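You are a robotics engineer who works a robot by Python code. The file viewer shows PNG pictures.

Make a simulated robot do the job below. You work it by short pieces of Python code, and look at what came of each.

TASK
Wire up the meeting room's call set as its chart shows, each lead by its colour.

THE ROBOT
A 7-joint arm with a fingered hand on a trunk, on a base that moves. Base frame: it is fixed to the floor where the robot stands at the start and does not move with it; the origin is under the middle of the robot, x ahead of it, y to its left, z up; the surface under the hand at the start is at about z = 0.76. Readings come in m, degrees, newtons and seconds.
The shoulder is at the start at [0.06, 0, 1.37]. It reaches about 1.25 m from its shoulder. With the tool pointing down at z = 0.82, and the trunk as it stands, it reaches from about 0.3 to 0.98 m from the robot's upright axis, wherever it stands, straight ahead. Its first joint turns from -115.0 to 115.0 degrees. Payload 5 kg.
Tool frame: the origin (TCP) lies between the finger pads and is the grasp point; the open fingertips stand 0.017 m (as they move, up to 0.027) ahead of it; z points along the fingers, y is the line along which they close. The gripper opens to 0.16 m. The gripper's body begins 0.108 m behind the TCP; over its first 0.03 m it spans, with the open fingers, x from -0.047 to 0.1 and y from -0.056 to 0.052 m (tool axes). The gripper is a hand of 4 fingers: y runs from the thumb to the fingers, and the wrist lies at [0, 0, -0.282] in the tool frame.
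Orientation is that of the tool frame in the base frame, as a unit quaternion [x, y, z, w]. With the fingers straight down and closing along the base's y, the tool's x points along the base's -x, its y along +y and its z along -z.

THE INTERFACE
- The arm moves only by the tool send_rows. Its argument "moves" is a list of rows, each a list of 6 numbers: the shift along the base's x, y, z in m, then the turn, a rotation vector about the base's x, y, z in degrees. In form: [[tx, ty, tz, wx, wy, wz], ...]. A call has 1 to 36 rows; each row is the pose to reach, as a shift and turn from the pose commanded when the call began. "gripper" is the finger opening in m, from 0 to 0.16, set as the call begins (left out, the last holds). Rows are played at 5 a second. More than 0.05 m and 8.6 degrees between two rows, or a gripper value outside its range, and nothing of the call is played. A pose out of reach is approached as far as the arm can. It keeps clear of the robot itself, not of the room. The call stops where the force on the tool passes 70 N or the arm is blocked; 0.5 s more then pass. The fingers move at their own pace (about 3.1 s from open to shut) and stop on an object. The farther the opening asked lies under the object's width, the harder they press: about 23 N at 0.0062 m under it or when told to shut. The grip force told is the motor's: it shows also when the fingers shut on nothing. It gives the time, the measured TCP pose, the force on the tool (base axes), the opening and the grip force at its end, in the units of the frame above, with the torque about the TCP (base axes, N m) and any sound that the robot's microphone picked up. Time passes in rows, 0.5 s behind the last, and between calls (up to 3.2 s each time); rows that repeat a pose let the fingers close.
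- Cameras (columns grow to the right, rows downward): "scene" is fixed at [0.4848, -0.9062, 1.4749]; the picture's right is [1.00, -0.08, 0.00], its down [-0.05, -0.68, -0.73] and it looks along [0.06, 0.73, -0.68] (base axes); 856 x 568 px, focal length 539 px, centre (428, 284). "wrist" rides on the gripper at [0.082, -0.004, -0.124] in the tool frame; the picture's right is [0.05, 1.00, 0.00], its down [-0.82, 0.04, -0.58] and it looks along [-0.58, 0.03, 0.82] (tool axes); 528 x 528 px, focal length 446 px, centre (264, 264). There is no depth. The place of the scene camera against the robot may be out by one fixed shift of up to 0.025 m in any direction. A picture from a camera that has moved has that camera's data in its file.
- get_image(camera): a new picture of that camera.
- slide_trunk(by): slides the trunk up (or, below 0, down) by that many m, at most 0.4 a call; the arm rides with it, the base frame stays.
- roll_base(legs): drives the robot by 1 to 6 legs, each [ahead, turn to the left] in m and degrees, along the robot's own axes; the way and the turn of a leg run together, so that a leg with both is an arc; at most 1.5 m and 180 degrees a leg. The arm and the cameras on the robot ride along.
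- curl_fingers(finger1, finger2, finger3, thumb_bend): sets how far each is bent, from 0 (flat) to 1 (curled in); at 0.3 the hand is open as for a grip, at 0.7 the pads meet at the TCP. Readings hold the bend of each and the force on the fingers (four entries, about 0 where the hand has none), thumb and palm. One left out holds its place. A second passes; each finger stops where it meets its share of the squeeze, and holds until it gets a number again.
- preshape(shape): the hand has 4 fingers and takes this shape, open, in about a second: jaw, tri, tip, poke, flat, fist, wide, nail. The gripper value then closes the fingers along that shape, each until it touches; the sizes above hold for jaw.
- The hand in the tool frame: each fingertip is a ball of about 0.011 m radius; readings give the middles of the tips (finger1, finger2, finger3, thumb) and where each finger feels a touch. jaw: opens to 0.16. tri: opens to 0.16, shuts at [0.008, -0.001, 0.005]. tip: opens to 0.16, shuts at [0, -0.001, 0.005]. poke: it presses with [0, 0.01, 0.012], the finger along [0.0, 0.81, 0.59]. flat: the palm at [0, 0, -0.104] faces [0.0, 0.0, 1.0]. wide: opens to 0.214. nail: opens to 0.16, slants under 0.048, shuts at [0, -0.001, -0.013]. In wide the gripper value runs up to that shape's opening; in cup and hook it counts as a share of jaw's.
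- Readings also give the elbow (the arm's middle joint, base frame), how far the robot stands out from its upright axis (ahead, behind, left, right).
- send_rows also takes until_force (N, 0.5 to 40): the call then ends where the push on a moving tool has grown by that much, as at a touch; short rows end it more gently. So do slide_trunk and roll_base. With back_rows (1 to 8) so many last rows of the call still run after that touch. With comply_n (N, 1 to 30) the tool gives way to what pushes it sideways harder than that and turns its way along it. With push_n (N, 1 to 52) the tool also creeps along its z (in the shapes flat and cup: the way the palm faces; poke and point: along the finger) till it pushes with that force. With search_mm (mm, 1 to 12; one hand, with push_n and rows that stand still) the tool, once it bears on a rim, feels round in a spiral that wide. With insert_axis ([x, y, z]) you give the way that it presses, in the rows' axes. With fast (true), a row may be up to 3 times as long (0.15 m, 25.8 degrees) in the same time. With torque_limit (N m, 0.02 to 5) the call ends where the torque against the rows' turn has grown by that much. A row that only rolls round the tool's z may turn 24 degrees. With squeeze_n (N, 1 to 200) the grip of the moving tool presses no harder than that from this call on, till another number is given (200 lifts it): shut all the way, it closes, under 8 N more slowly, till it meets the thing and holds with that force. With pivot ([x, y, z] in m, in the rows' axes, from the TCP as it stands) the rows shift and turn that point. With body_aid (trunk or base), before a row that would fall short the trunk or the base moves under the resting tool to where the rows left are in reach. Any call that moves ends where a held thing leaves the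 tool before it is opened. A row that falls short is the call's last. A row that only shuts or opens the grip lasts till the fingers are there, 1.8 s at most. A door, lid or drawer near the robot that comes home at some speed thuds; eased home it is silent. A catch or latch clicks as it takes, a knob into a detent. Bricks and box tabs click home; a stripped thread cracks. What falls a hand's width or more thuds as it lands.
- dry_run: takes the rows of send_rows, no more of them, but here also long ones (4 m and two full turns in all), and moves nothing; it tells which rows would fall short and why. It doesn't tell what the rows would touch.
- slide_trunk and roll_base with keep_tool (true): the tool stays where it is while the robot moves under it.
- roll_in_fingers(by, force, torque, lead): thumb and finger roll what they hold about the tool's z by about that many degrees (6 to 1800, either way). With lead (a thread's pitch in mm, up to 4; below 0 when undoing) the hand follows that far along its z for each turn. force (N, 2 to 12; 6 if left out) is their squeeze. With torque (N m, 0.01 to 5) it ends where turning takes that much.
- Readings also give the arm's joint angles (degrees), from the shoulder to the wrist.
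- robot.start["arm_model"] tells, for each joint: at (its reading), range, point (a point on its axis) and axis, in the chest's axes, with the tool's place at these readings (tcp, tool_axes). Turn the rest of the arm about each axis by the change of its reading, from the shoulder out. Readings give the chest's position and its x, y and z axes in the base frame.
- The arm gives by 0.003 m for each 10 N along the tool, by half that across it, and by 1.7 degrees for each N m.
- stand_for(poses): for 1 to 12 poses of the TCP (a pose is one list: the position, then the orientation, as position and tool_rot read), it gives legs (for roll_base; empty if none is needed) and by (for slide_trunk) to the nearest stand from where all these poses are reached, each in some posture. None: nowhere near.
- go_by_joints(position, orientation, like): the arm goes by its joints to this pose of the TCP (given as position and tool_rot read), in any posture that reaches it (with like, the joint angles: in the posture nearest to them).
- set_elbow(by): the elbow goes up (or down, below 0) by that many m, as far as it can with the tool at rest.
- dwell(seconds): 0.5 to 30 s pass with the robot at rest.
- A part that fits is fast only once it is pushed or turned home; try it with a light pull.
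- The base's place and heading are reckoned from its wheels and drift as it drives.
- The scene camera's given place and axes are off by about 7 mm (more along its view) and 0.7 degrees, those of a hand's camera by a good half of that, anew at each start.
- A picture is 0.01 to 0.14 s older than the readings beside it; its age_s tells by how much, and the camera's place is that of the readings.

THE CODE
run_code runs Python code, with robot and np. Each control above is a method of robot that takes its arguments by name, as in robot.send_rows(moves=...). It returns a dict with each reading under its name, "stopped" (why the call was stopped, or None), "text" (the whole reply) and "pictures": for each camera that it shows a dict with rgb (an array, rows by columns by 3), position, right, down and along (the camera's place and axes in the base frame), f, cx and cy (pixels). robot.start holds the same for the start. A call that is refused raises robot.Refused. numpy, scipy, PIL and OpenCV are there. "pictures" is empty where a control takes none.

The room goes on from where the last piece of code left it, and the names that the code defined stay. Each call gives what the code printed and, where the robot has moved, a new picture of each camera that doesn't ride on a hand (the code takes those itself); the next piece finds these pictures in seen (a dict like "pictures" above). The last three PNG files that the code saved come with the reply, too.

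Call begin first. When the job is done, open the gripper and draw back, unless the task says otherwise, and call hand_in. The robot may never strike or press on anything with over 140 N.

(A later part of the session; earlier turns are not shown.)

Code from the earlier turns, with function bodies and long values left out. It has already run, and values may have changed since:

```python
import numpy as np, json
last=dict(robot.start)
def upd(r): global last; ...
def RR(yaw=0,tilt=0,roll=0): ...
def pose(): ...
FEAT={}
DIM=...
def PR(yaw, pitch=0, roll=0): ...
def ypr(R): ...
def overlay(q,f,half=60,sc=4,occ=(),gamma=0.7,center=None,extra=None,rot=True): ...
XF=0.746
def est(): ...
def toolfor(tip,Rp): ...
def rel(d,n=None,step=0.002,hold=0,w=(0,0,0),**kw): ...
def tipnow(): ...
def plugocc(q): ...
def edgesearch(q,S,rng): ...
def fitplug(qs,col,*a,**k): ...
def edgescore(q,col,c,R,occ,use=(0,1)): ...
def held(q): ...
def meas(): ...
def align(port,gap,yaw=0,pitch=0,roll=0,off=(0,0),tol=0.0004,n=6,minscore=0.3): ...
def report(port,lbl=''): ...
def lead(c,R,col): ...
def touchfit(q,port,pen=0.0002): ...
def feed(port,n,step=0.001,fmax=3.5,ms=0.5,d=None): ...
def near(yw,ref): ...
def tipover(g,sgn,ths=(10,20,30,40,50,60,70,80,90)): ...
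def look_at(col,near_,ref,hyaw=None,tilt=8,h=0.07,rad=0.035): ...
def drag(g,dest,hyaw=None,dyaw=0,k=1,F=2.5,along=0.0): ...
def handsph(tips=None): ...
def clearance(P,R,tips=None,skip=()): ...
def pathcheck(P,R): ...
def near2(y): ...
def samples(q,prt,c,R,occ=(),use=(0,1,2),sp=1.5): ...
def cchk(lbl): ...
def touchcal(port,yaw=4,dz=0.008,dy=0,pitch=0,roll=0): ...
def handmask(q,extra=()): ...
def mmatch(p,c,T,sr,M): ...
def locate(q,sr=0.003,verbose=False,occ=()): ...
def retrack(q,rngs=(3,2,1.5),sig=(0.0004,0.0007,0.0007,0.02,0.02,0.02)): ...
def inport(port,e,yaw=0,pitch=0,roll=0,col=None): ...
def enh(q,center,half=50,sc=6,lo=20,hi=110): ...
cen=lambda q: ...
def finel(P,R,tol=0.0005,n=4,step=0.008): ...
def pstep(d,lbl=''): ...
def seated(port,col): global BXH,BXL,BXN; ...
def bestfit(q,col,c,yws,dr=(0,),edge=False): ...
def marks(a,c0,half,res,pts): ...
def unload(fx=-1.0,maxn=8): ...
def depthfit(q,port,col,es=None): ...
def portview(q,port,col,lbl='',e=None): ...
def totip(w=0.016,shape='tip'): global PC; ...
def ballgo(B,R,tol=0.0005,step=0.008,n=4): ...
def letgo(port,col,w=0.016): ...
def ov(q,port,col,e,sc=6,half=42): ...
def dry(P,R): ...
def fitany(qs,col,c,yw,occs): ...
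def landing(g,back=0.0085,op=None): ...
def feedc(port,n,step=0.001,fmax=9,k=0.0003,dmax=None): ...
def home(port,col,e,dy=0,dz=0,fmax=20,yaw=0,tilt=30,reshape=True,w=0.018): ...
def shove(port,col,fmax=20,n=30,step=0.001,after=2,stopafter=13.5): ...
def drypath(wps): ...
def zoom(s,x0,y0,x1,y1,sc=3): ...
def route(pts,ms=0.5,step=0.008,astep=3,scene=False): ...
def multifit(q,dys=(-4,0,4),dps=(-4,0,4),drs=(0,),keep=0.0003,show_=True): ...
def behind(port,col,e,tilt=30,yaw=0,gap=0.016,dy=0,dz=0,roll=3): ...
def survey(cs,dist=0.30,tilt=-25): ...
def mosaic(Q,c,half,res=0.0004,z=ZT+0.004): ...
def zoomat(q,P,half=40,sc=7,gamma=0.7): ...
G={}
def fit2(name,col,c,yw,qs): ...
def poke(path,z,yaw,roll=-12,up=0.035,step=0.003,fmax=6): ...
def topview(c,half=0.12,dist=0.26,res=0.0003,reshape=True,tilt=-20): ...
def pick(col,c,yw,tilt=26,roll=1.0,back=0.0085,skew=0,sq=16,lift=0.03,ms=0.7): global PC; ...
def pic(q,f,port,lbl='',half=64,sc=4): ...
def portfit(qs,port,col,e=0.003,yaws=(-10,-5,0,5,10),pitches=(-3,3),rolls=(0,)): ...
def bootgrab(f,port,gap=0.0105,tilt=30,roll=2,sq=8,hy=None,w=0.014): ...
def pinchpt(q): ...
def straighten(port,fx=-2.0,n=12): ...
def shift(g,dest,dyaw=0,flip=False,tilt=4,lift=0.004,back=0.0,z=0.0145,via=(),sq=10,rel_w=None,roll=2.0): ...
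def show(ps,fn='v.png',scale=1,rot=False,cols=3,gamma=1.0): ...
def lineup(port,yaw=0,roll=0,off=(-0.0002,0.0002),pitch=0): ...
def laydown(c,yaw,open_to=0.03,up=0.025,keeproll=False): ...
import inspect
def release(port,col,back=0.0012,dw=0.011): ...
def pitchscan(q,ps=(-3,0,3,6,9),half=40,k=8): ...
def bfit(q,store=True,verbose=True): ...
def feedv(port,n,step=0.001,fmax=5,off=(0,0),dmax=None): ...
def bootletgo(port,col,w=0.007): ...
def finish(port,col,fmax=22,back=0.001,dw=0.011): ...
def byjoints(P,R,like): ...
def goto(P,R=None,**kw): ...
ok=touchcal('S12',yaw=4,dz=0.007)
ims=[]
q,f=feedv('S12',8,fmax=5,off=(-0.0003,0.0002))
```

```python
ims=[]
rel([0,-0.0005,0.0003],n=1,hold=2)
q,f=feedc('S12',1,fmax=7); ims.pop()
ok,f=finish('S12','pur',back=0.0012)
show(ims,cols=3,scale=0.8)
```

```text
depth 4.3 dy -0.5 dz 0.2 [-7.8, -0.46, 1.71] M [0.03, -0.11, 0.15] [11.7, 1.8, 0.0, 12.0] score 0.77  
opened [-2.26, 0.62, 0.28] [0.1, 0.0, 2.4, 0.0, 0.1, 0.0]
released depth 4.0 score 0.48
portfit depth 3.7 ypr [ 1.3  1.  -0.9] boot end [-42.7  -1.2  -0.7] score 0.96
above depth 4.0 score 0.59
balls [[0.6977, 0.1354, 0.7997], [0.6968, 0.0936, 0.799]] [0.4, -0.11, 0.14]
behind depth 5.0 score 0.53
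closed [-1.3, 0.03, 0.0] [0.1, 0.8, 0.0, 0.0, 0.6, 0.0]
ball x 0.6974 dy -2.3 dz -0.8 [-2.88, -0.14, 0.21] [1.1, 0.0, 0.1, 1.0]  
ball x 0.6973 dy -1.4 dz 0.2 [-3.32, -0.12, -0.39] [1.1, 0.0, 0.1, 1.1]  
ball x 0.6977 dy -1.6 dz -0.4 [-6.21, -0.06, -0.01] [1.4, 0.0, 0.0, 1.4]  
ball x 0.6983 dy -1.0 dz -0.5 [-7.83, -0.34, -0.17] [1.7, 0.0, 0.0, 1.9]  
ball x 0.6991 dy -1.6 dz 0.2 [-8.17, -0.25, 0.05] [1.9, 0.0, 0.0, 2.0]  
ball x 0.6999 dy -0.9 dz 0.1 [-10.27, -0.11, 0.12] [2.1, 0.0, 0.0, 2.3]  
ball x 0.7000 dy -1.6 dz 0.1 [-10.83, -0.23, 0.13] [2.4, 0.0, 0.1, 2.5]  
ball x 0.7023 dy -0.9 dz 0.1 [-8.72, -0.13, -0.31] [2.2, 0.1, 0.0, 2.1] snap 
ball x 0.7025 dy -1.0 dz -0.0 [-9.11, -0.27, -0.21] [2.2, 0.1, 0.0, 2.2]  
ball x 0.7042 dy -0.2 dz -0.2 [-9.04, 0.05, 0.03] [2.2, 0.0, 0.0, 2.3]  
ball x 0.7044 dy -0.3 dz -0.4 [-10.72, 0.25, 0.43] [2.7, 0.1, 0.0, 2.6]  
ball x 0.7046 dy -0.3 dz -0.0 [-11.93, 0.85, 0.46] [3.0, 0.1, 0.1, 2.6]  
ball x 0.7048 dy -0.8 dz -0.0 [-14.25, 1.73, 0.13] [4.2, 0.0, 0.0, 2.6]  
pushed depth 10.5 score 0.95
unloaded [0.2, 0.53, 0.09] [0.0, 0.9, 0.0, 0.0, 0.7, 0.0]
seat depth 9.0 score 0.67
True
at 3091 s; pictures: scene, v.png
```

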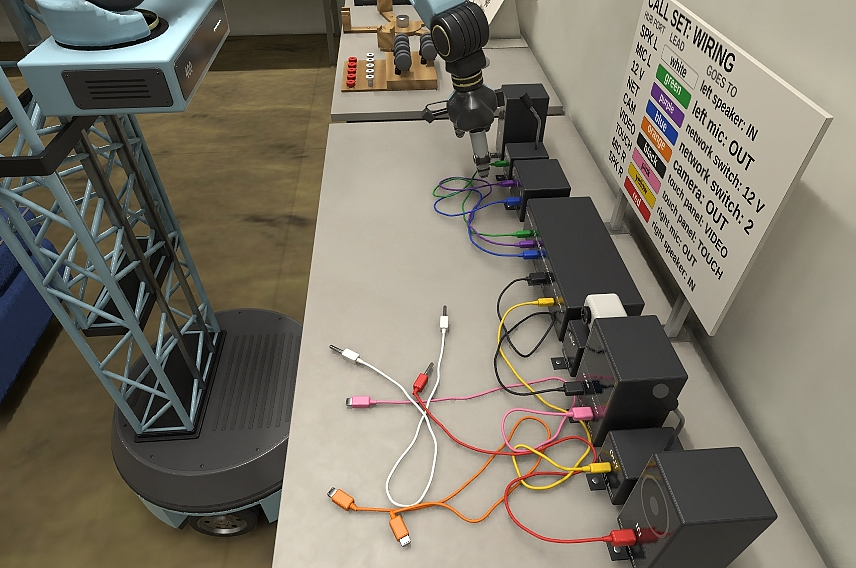

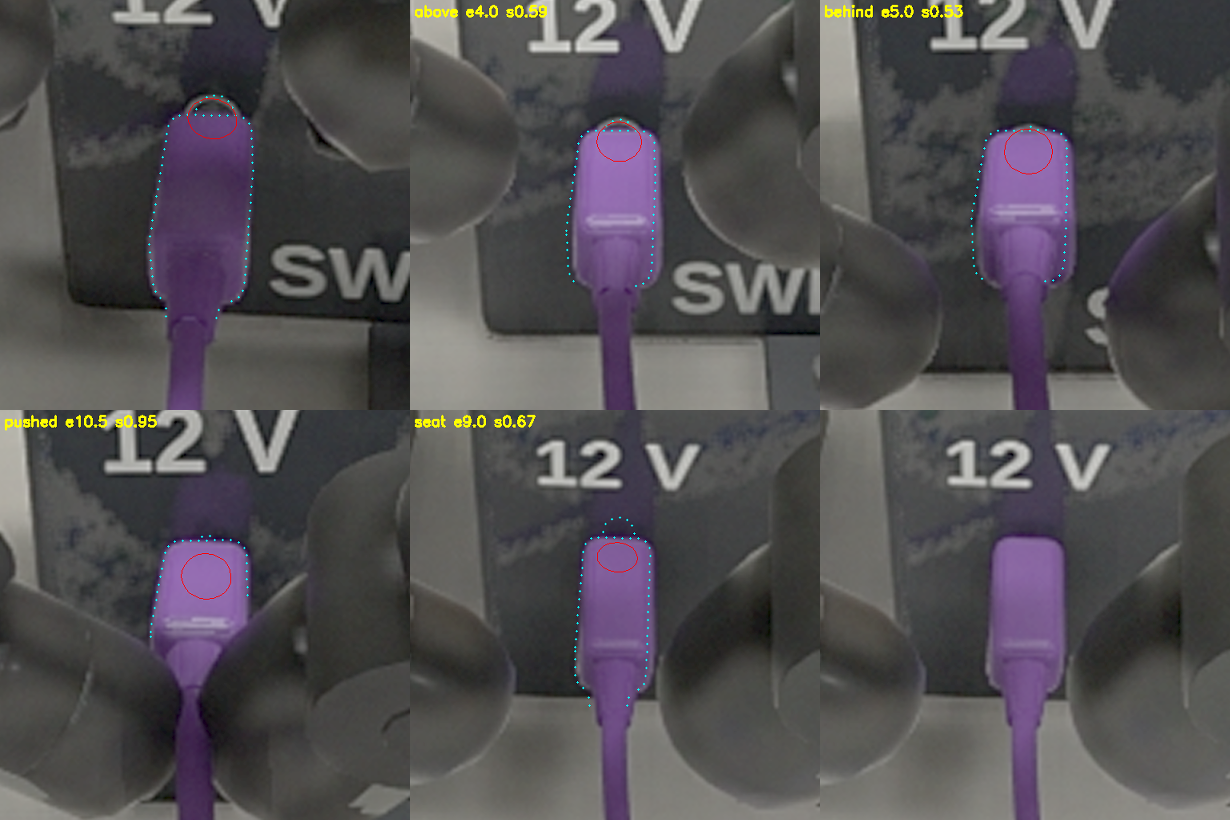

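```python
ims=[]
goto(np.array([0.60,0.05,0.90]),RR(0,0,0),step=0.025)
r=upd(robot.slide_trunk(by=0.08)); print(r['stopped'],last['chest position'],pose()[0])
goto(np.array([0.58,-0.2,0.92]),RR(0,-15,0),step=0.035)
q,img=topview((0.62,-0.32),half=0.12,dist=0.30)
Q=[q]+survey([(0.62,-0.52),(0.45,-0.55),(0.45,-0.33)])
M=mosaic(Q,(0.53,-0.44),0.26)
print(last['joint angles']); show([M])
```

```text
None [0.0009, 0.0001, 1.365] [0.6007 0.0517 0.9805]
goto None pos [ 0.5765 -0.3255  0.9142] err 0.003 0.41 F [0.5, -0.8, -0.5]
goto None pos [ 0.5889 -0.5222  0.8992] err 0.0035 0.12 F [0.0, 0.5, 0.2]
goto None pos [ 0.414  -0.5517  0.8934] err 0.0046 0.12 F [-1.1, -0.9, -0.2]
goto None pos [ 0.4162 -0.3326  0.9   ] err 0.003 0.24 F [0.2, 0.4, -0.4]
[-12.5, 86.6, -61.1, 110.5, -111.3, -61.1, 4.9]
at 3106 s; pictures: scene, v.png
```

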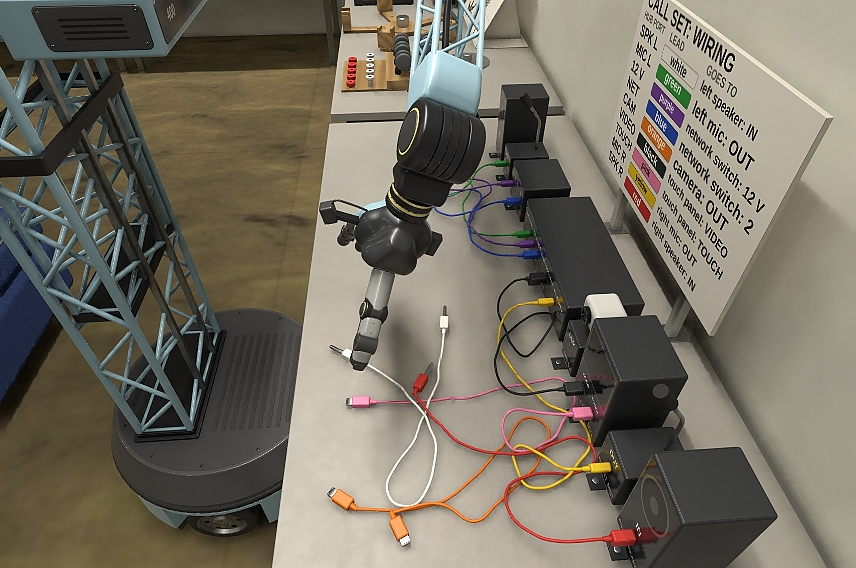

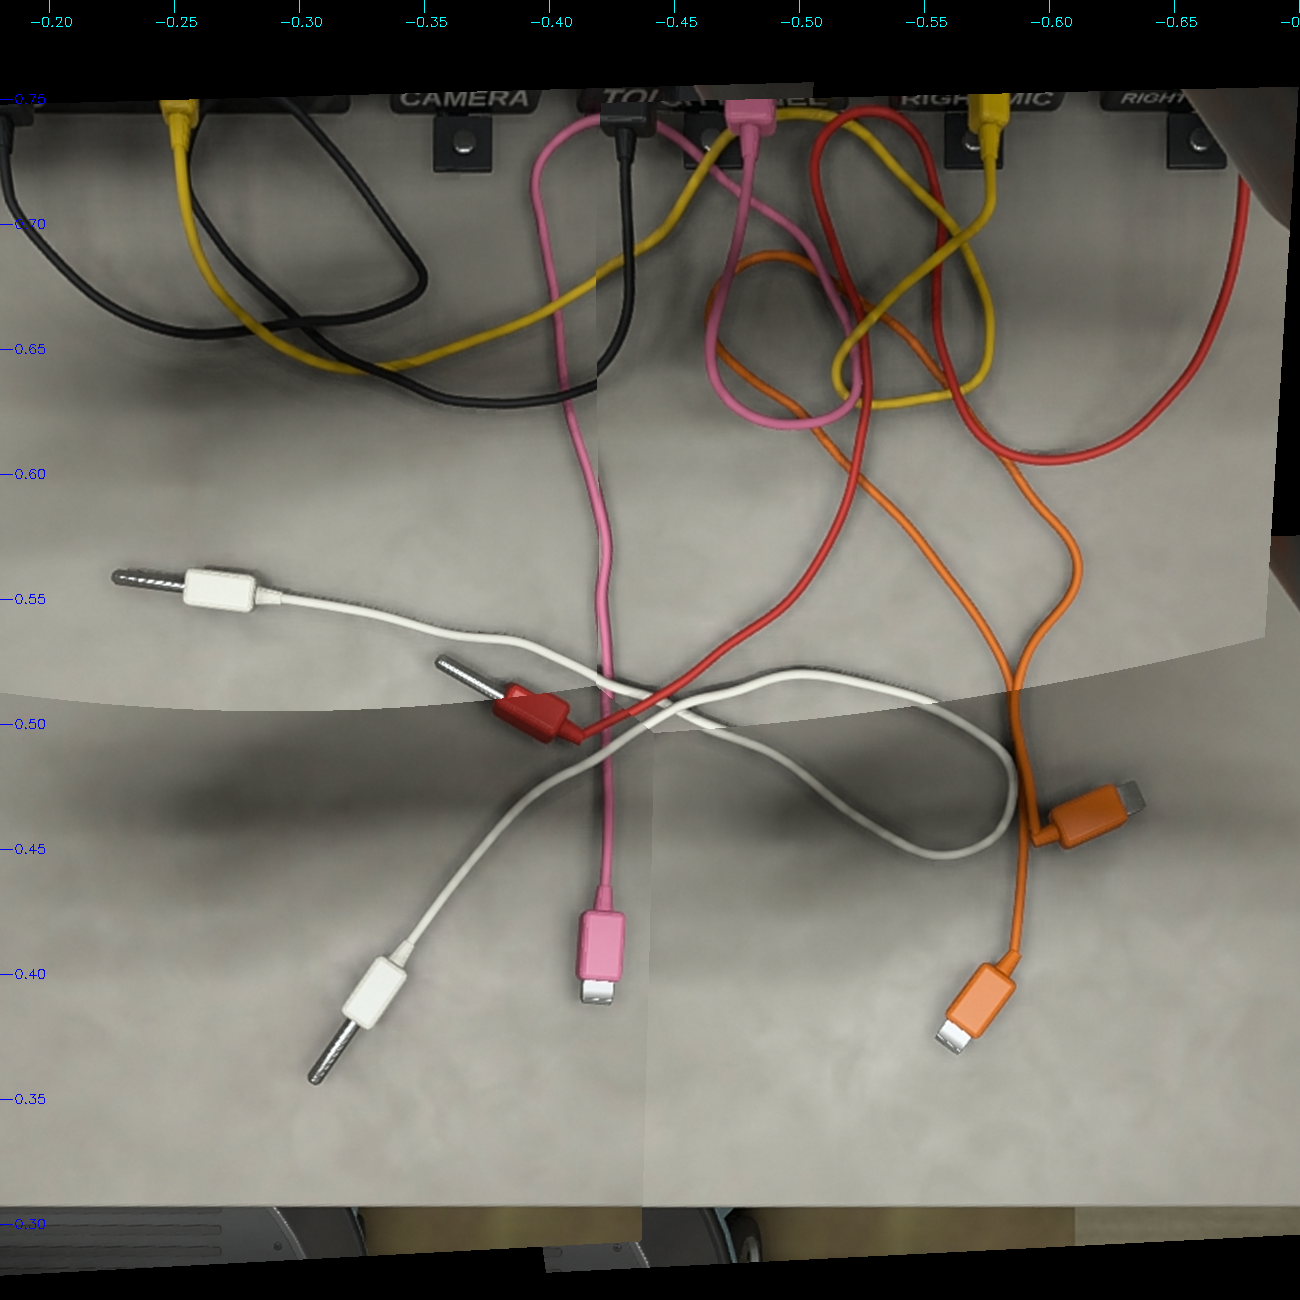

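```python
ims=[]
q,img=topview((0.50,-0.38),half=0.075,dist=0.22,res=0.0002,reshape=False)
G['red']=fitany([q],'red',(0.505,-0.392),61,[[]])
show([img,overlay(q,G['red'],75,5,[])])
print(last['joint angles'])
```

```text
red flat [ 0.5059 -0.3912  0.767 ] [60.3  0.   0.2] scores [0.95]
[-5.7, 92.4, -58.2, 97.5, -105.5, -59.3, 7.1]
at 3108 s; pictures: scene, v.png
```

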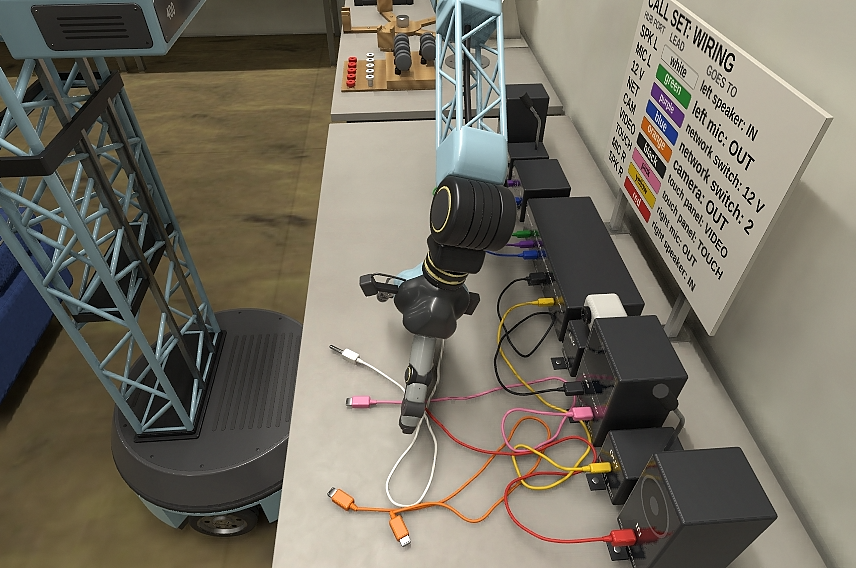

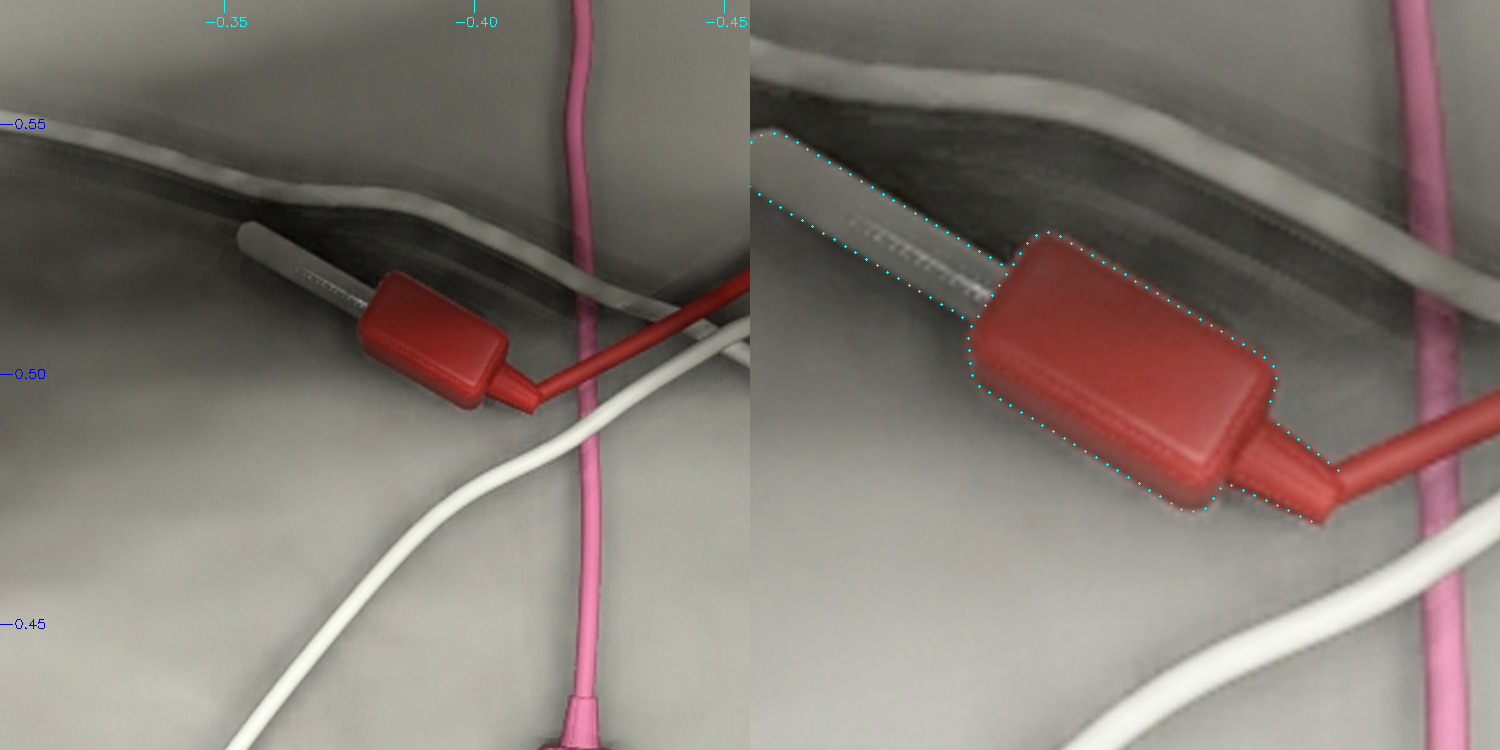

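```python
ims=[]; sc=[]
src=inspect.getsource(pick).replace("lift=0.03,ms=0.7):","lift=0.03,ms=0.7,hmax=15.5):").replace(">15.5:",">hmax:").replace("    upd(robot.curl_fingers(finger1=0,finger3=0))\n","    upd(robot.curl_fingers(finger1=0,finger3=0))\n")
exec(src); PICKSRC=src
def flatten():
    for i in range(8):
        if max(last['bend'][0],last['bend'][2])<0.02: break
        k={}
        if last['bend'][0]>=0.02: k['finger1']=0
        if last['bend'][2]>=0.02: k['finger3']=0
        upd(robot.curl_fingers(**k))
    print('bend',last['bend'])
g=G['red']
goto(np.array([0.49,-0.40,0.88]),RR(30,8,0),step=0.03)
totip(DIM['red'][0]+0.008,'nail')
goto(np.array([0.50,-0.40,0.84]),RR(62,18,2),step=0.03)
q,f=pick('red',g['c'],ypr(g['R'])[0],tilt=18,skew=2,roll=1.0,back=0.008,sq=18,lift=0.02,hmax=19)
flatten(); show(ims)
```

```text
goto None pos [ 0.5045 -0.3933  0.7859] err 0.0032 0.14 F [0.0, 0.0, 0.0]
red flat [ 0.5061 -0.3912  0.7668] [60.4 -0.1  0. ] scores [0.94]
heights [ 9.6 14.  27.6 15. ] [2.9, 0.0, 0.0, 0.0, 0.0, 0.0] [0.5, 0.2, 17.0]
red [ 0.5065 -0.3908  0.7673] [60.1 -0.1 -0.1] rms 0.22 132
balls in plug [[-10.1, 20.3, 6.7], [-9.1, -25.0, 7.6]]
heights [ 8.6 12.9 25.7 15.9] [4.8, 0.1, 0.0, 0.0, 0.1, 0.1] [0.2, -4.4, 17.5]
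red [ 0.5055 -0.3904  0.7671] [60.2 -0.1 -0.1] rms 0.23 134
balls in plug [[-9.5, 20.4, 5.9], [-9.0, -24.1, 8.7]]
heights [ 8.8 12.  24.6 14.7] [1.7, 0.1, 0.0, 0.0, 0.0, 0.0] [1.7, -3.0, 16.8]
red [ 0.5066 -0.3913  0.7671] [60.1 -0.1 -0.2] rms 0.23 137
balls in plug [[-7.0, 22.0, 4.9], [-6.1, -22.9, 7.4]]
shut [5.1, 16.4, 0.0, 0.0, 16.2, 0.0] 0.0084
inhand tip [ 0.5289 -0.3525  0.7817] ypr [60.8 -1.2 -2.8] rel hand [ -1.6 -19.2  -4.3] balls in plug [[-6.0, 15.7, 4.4], [-6.8, -16.9, 6.4]] rms 0.2 65
bend [0.0, 0.73, 0.0, 0.56]
at 3143 s; pictures: scene, v.png
```

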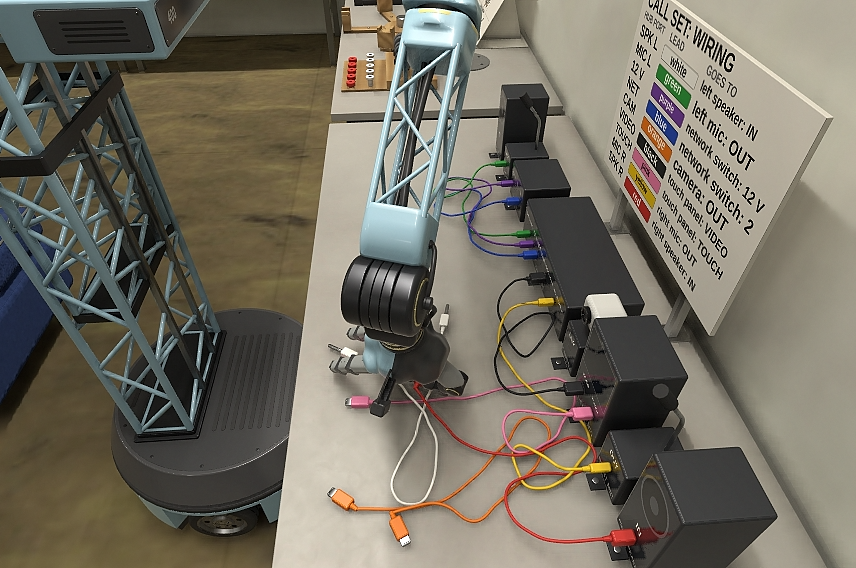

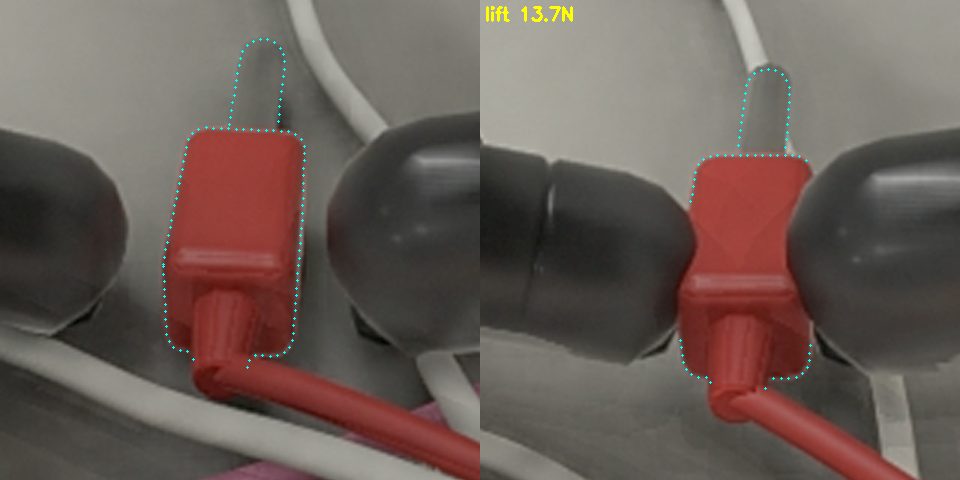

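```python
ims=[]; sc=[]
route([((0.50,-0.32,0.80),85),((0.462,-0.27,0.81),103),((0.438,-0.232,0.815),112),((0.42,-0.198,0.815),115)],scene=True,ms=0.45,step=0.006)
print(last['joint angles'])
show(ims,cols=4); show([s['rgb'][290:560,320:660] for s in sc],fn='s.png',scale=2.4,cols=2)
```

```text
85 0.95 [-0.8, 0.1, -0.4] 13.5 [0.0001, 0.0049, -0.0114] [0.0003, -0.01, -0.0129]
103 0.94 [0.0, -0.9, 0.4] 13.5 [0.0004, 0.0056, -0.011] [-0.0003, -0.0096, -0.0136]
112 0.93 [0.4, -1.7, 0.1] 13.6 [0.0008, 0.0048, -0.0111] [0.0002, -0.0092, -0.0134]
115 0.93 [1.3, -0.3, -0.1] 13.6 [0.0, 0.0048, -0.0118] [-0.0006, -0.0104, -0.0131]
[-4.8, 82.7, -46.8, 112.3, -97.8, -60.5, -123.4]
at 3153 s; pictures: scene, v.png, s.png
```

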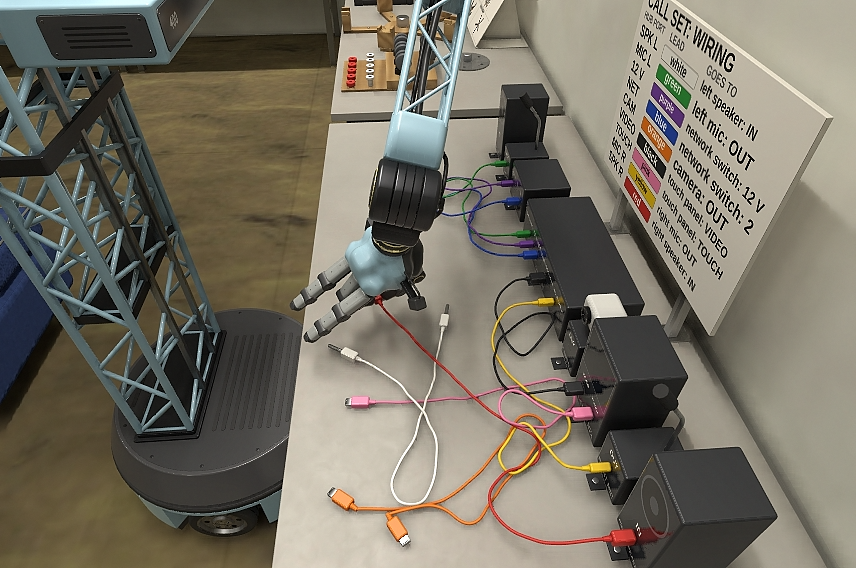

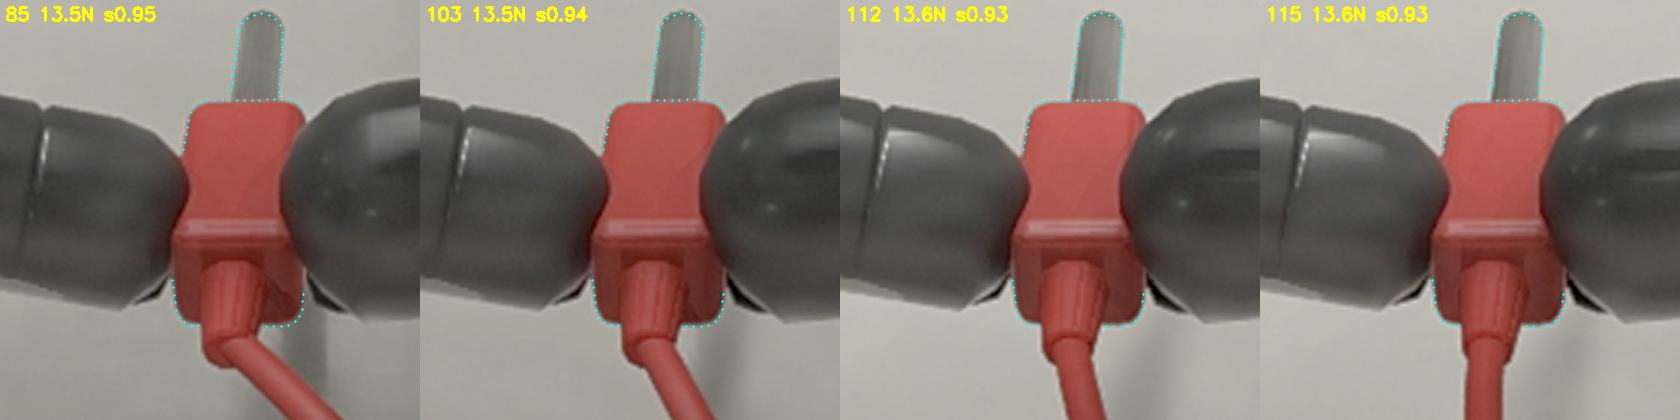

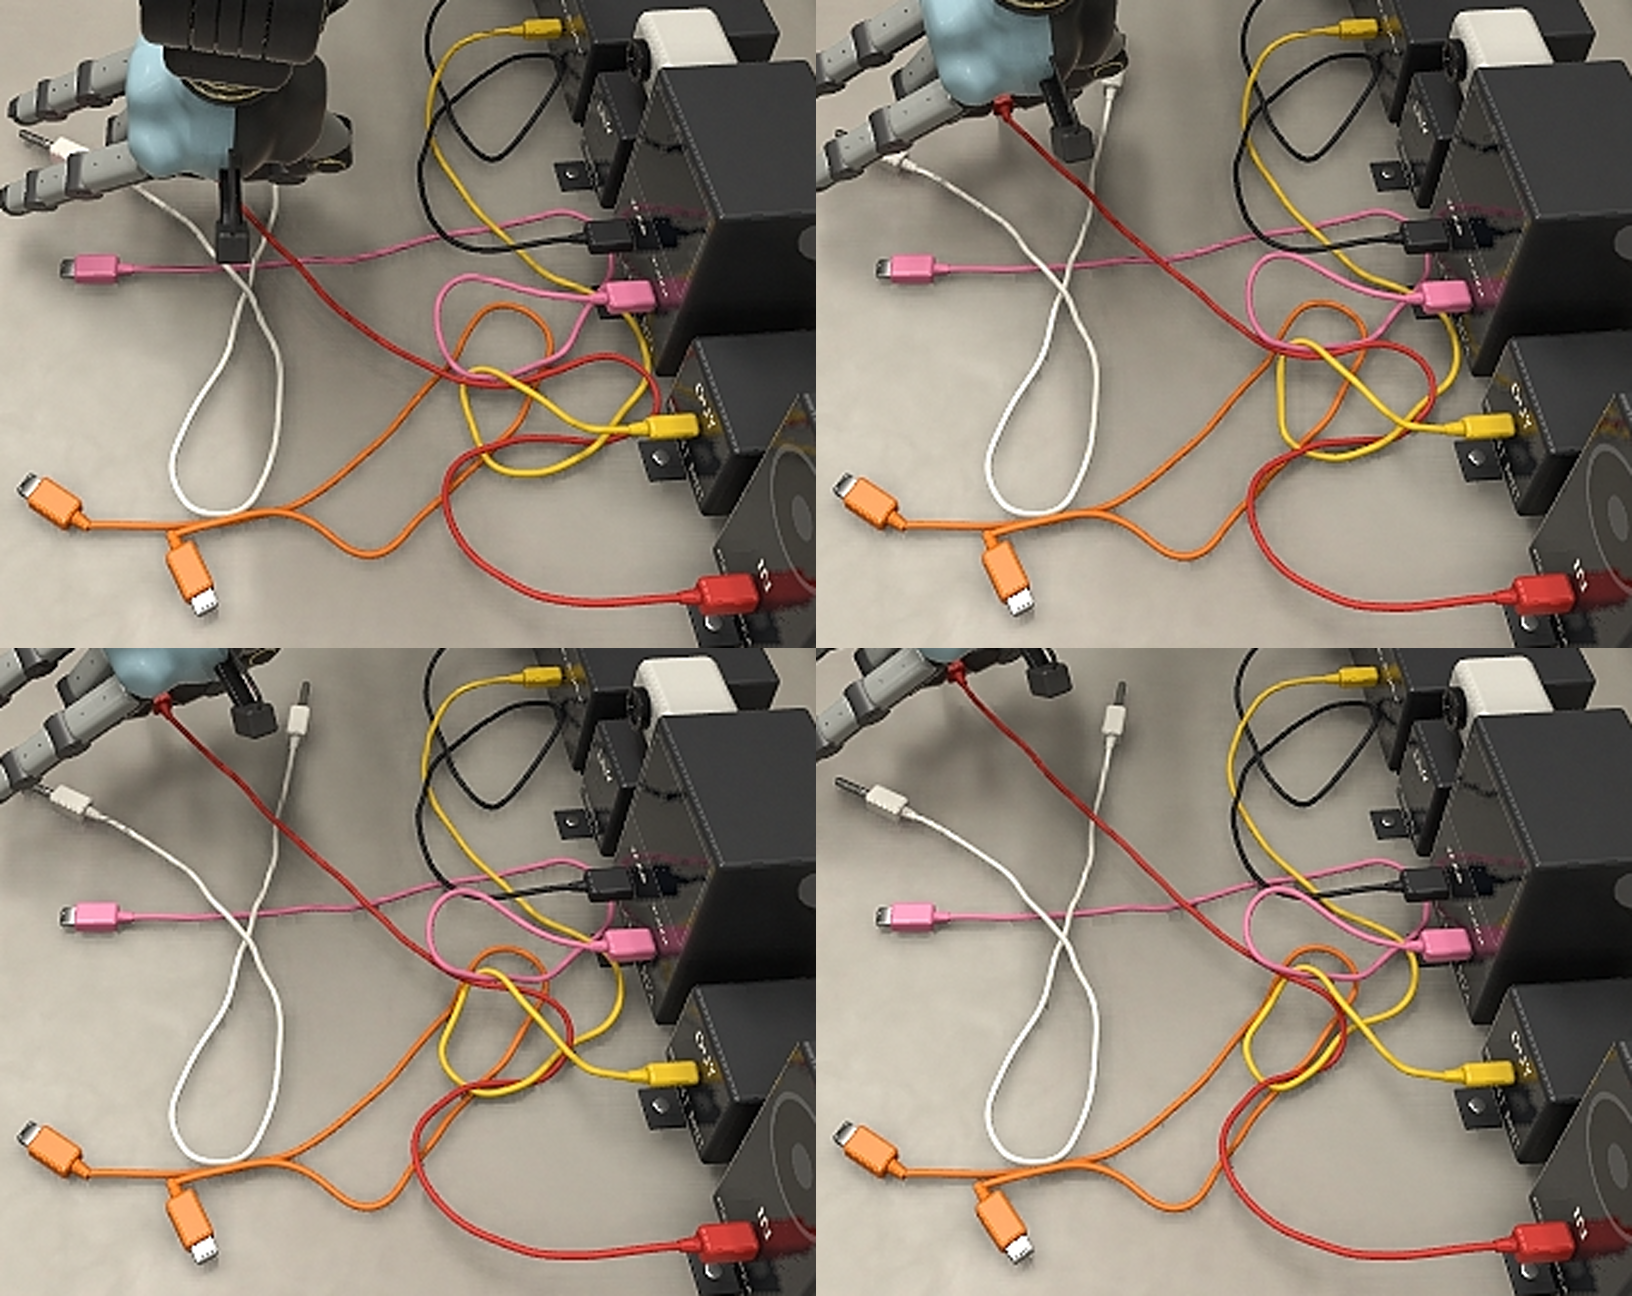

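```python
ims=[]; sc=[]
X=FEAT['hSPKR']['X']
for roll in (4,10,16):
    print(roll,[(e,clearance(*toolfor([XF+e,X[1],X[2]],PR(0,0,roll)))) for e in (0,0.01,0.016,0.02)])
route([((0.50,-0.20,0.825),85),((0.58,-0.225,0.83),55),((0.655,-0.265,0.83),25,0,3),((0.705,-0.29,0.822),6,0,8)],scene=True,ms=0.45)
show(ims,cols=4); show([s['rgb'][250:520,320:660] for s in sc],fn='s.png',scale=2.4,cols=2)
```

```text
4 [(0, (0.0044, 'f2', 'boot_hMICR')), (0.01, (-0.003, 'f2', 'boot_hMICR')), (0.016, (-0.004, 'f2', 'boot_hMICR')), (0.02, (-0.0052, 'f3', 'HUB'))]
10 [(0, (0.0056, 'f2', 'boot_hMICR')), (0.01, (-0.0003, 'f2', 'boot_hMICR')), (0.016, (-0.001, 'f2', 'boot_hMICR')), (0.02, (-0.0037, 'f3', 'HUB'))]
16 [(0, (0.0071, 'f2', 'boot_hMICR')), (0.01, (0.002, 'f2', 'boot_hMICR')), (0.016, (0.001, 'f2', 'plug_hMICR')), (0.02, (-0.0008, 'f2', 'plug_hMICR'))]
85 0.93 [0.0, 0.4, 0.3] 13.6 [0.0004, 0.0047, -0.0115] [-0.0001, -0.0101, -0.0126]
goto None pos [ 0.5516 -0.2578  0.8224] err 0.0032 0.39 F [0.7, 0.5, -0.4]
55 0.94 [0.7, 0.5, -0.4] 13.6 [0.0002, 0.0047, -0.011] [0.0001, -0.01, -0.0127]
25 0.95 [0.1, -0.3, 0.2] 13.6 [-0.0001, 0.0058, -0.0107] [0.0001, -0.0095, -0.0121]
6 0.96 [-0.2, 0.1, 0.4] 13.6 [0.0001, 0.0054, -0.0102] [0.0002, -0.0102, -0.013]
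at 3163 s; pictures: scene, v.png, s.png
```

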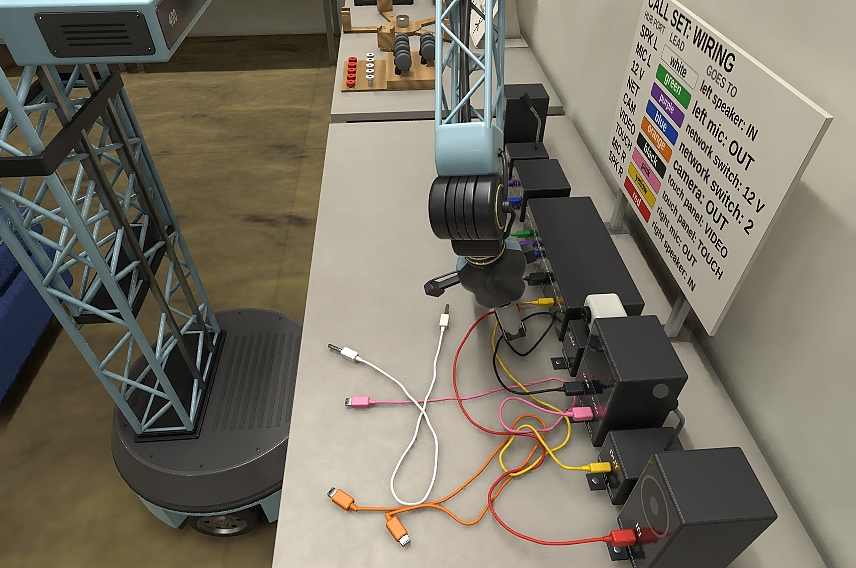

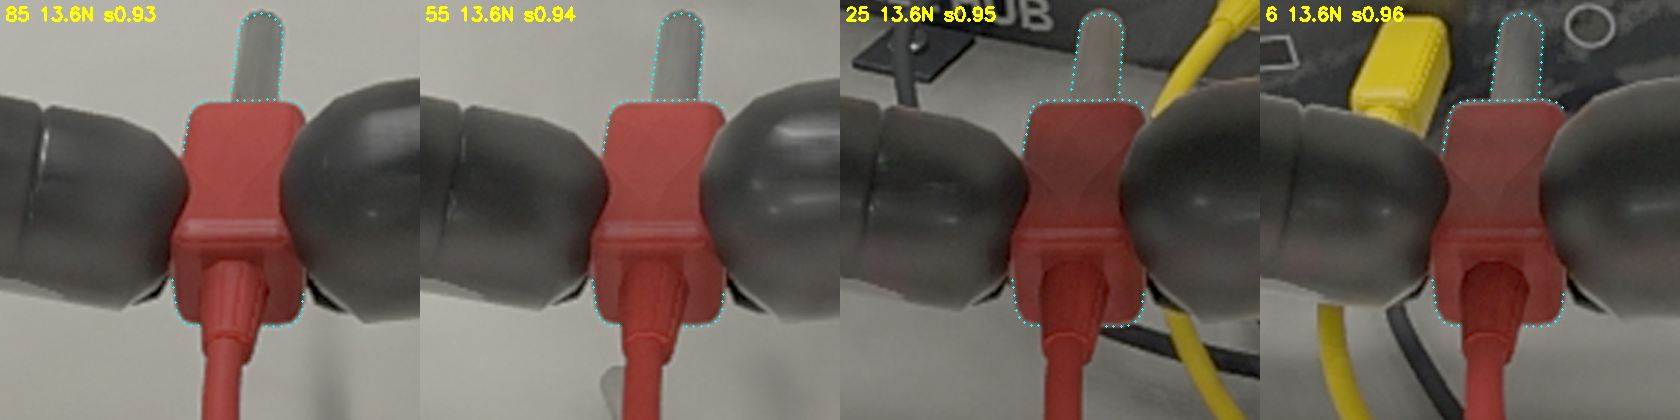

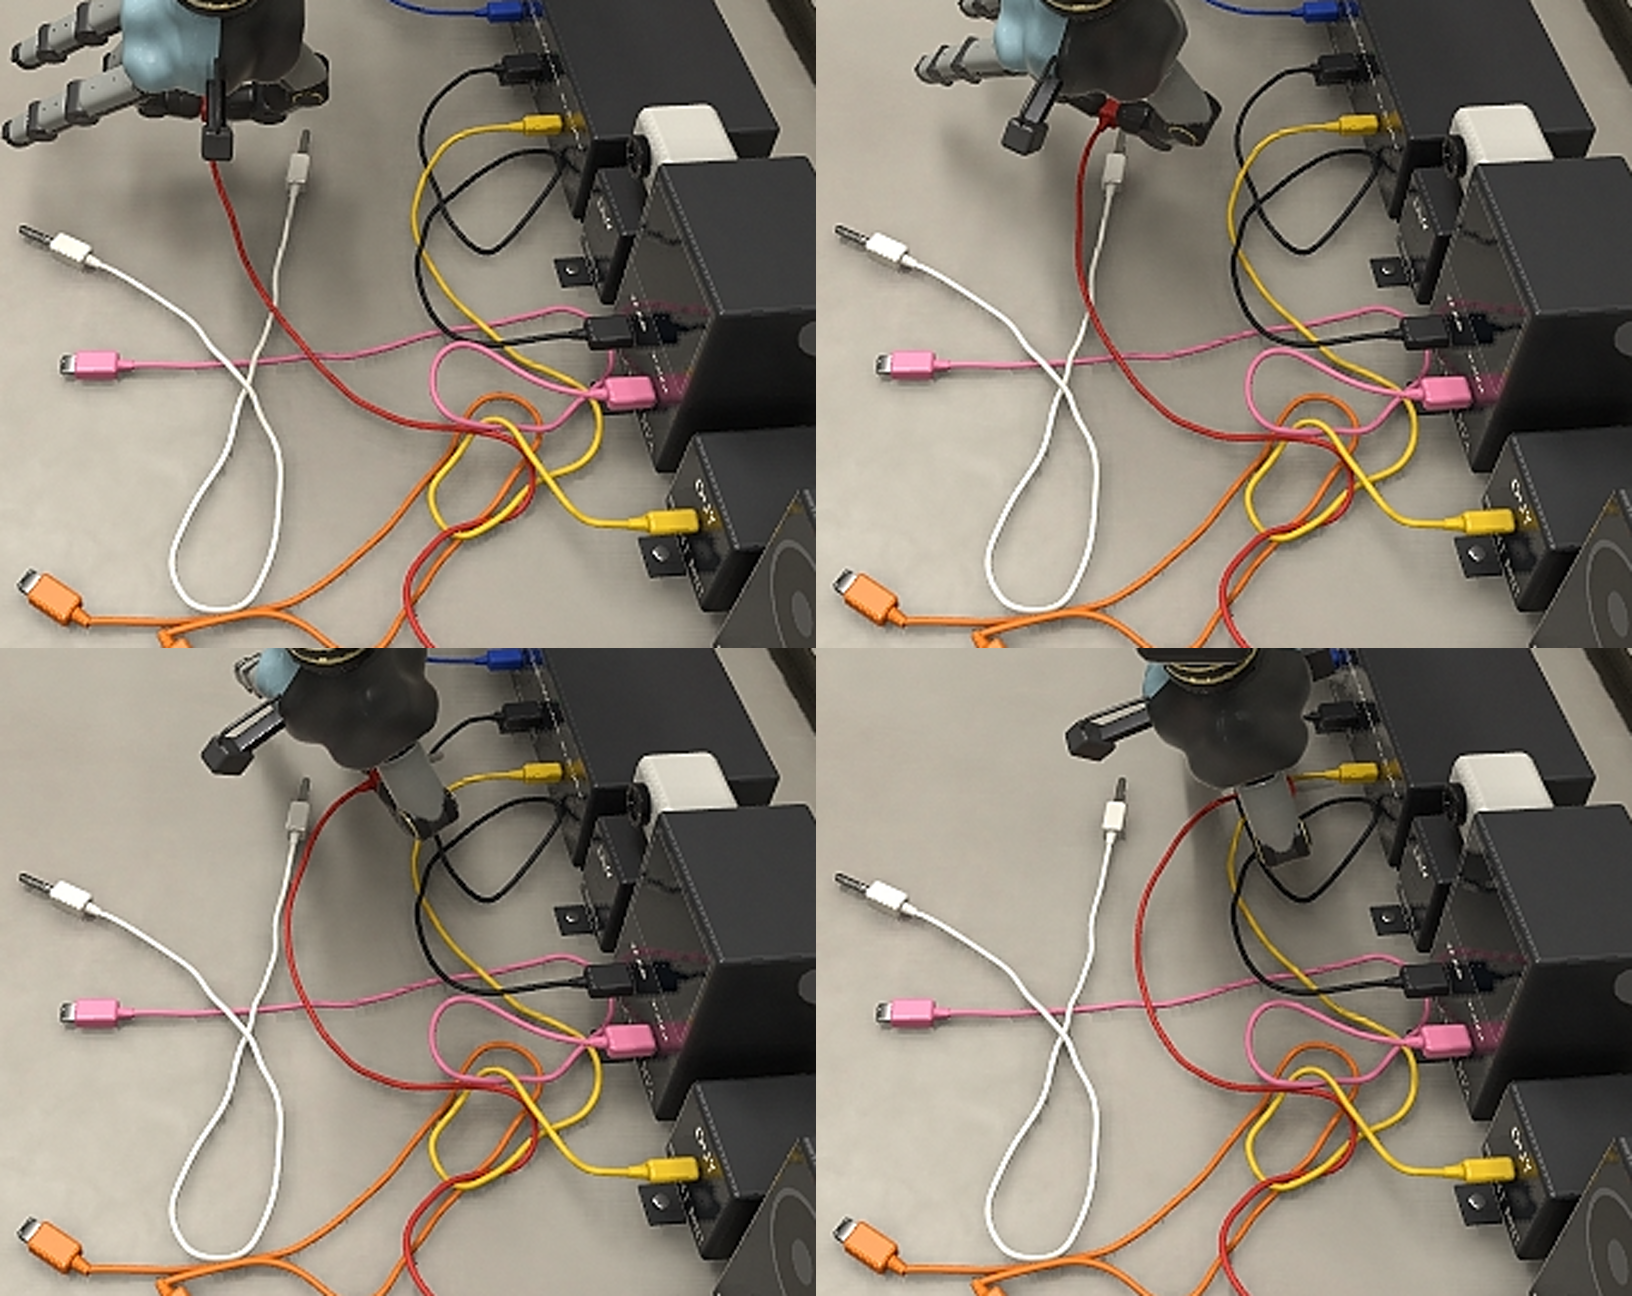

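```python
ims=[]; sc=[]
route([((0.728,-0.292,0.81),1,0,16)])
multifit(est(),dys=(-2,0,2),dps=(-2,0,2),keep=0.0003,show_=False)
ok=touchcal('hSPKR',yaw=1,dz=0.008,roll=16); print(ok)
multifit(est(),dys=(-2,0,2),dps=(-3,0,3),keep=0.0001,show_=False)
q,f=lineup('hSPKR',yaw=0.5,roll=16,off=(-0.0002,0.0002))
show(ims)
```

```text
1 0.96 [-0.4, 0.1, -0.3] 13.6 [0.0003, 0.0045, -0.0112] [0.0001, -0.0104, -0.0128]
   0.971 0.18 [ 0.6857 -0.2923  0.8097] [ 0.8  0.  15.4]
   0.97 0.18 [ 0.6857 -0.2923  0.8097] [ 0.9  0.  15.5]
   0.97 0.18 [ 0.6857 -0.2924  0.8097] [ 1.  -0.1 15.6]
   0.969 0.18 [ 0.6857 -0.2924  0.8097] [ 0.9 -0.  15.5]
tip [ 0.7293 -0.2917  0.8097] rel hand [ -1.6 -19.1  -5.2] balls [[-6.0, 15.6, 4.7], [-6.8, -17.1, 6.2]]
 align 1 [-0.9 -0.4  1.2] [ 0.1 -0.4  0.2] score 0.97
 align 1 [ 0.3  0.5 -0.7] [ 0.1 -0.5  0.1] score 0.97
touch at -0.5 [-2.25, 0.29, -0.01] [-0.02, -0.03, 0.01] [0.1, 13.9, 0.0, 0.0, 13.7, 0.0] score 0.93 f3x 0.7293154457326109
shift along ray mm [ 0.7  0.2 -0.4]
True
   0.951 0.21 [ 0.701  -0.2938  0.809 ] [ 0.6  0.1 16.1]
   0.95 0.21 [ 0.701  -0.2938  0.809 ] [ 0.6  0.2 16.1]
   0.95 0.21 [ 0.701  -0.2938  0.809 ] [ 0.7  0.2 16.2]
   0.949 0.21 [ 0.701  -0.2939  0.809 ] [ 0.6  0.1 16. ]
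tip [ 0.7446 -0.2934  0.8091] rel hand [ -1.6 -18.5  -4.9] balls [[-6.5, 15.5, 5.2], [-7.3, -17.2, 6.9]]
 align 2 [-0.   0.3 -0.3] [-0.2  0.1 -0.1] score 0.95
   0.957 0.21 [ 0.6937 -0.2926  0.8002] [ 0.6 -0.  16. ]
   0.956 0.21 [ 0.6937 -0.2925  0.8001] [ 0.6  0.1 16.1]
   0.953 0.21 [ 0.6937 -0.2925  0.8001] [ 0.7  0.  16. ]
   0.952 0.21 [ 0.6937 -0.2925  0.8001] [ 0.7  0.1 16.2]
tip [ 0.7374 -0.2921  0.8001] rel hand [ -1.6 -18.6  -5.1] balls [[-6.5, 15.5, 5.2], [-7.3, -17.2, 6.8]]
 align 5 [0.  0.5 0.1] [ 0.  -0.  -0.2] score 0.95
al depth -2.0 dy -0.7 dz 0.1 ypr [ 0.7 -0.  16. ] score 0.96 f3x 0.7272 F [0.09, 0.14, -0.1] ff [0.1, 13.8, 0.0, 0.0, 13.7, 0.0]
at 3181 s; pictures: scene, v.png
```

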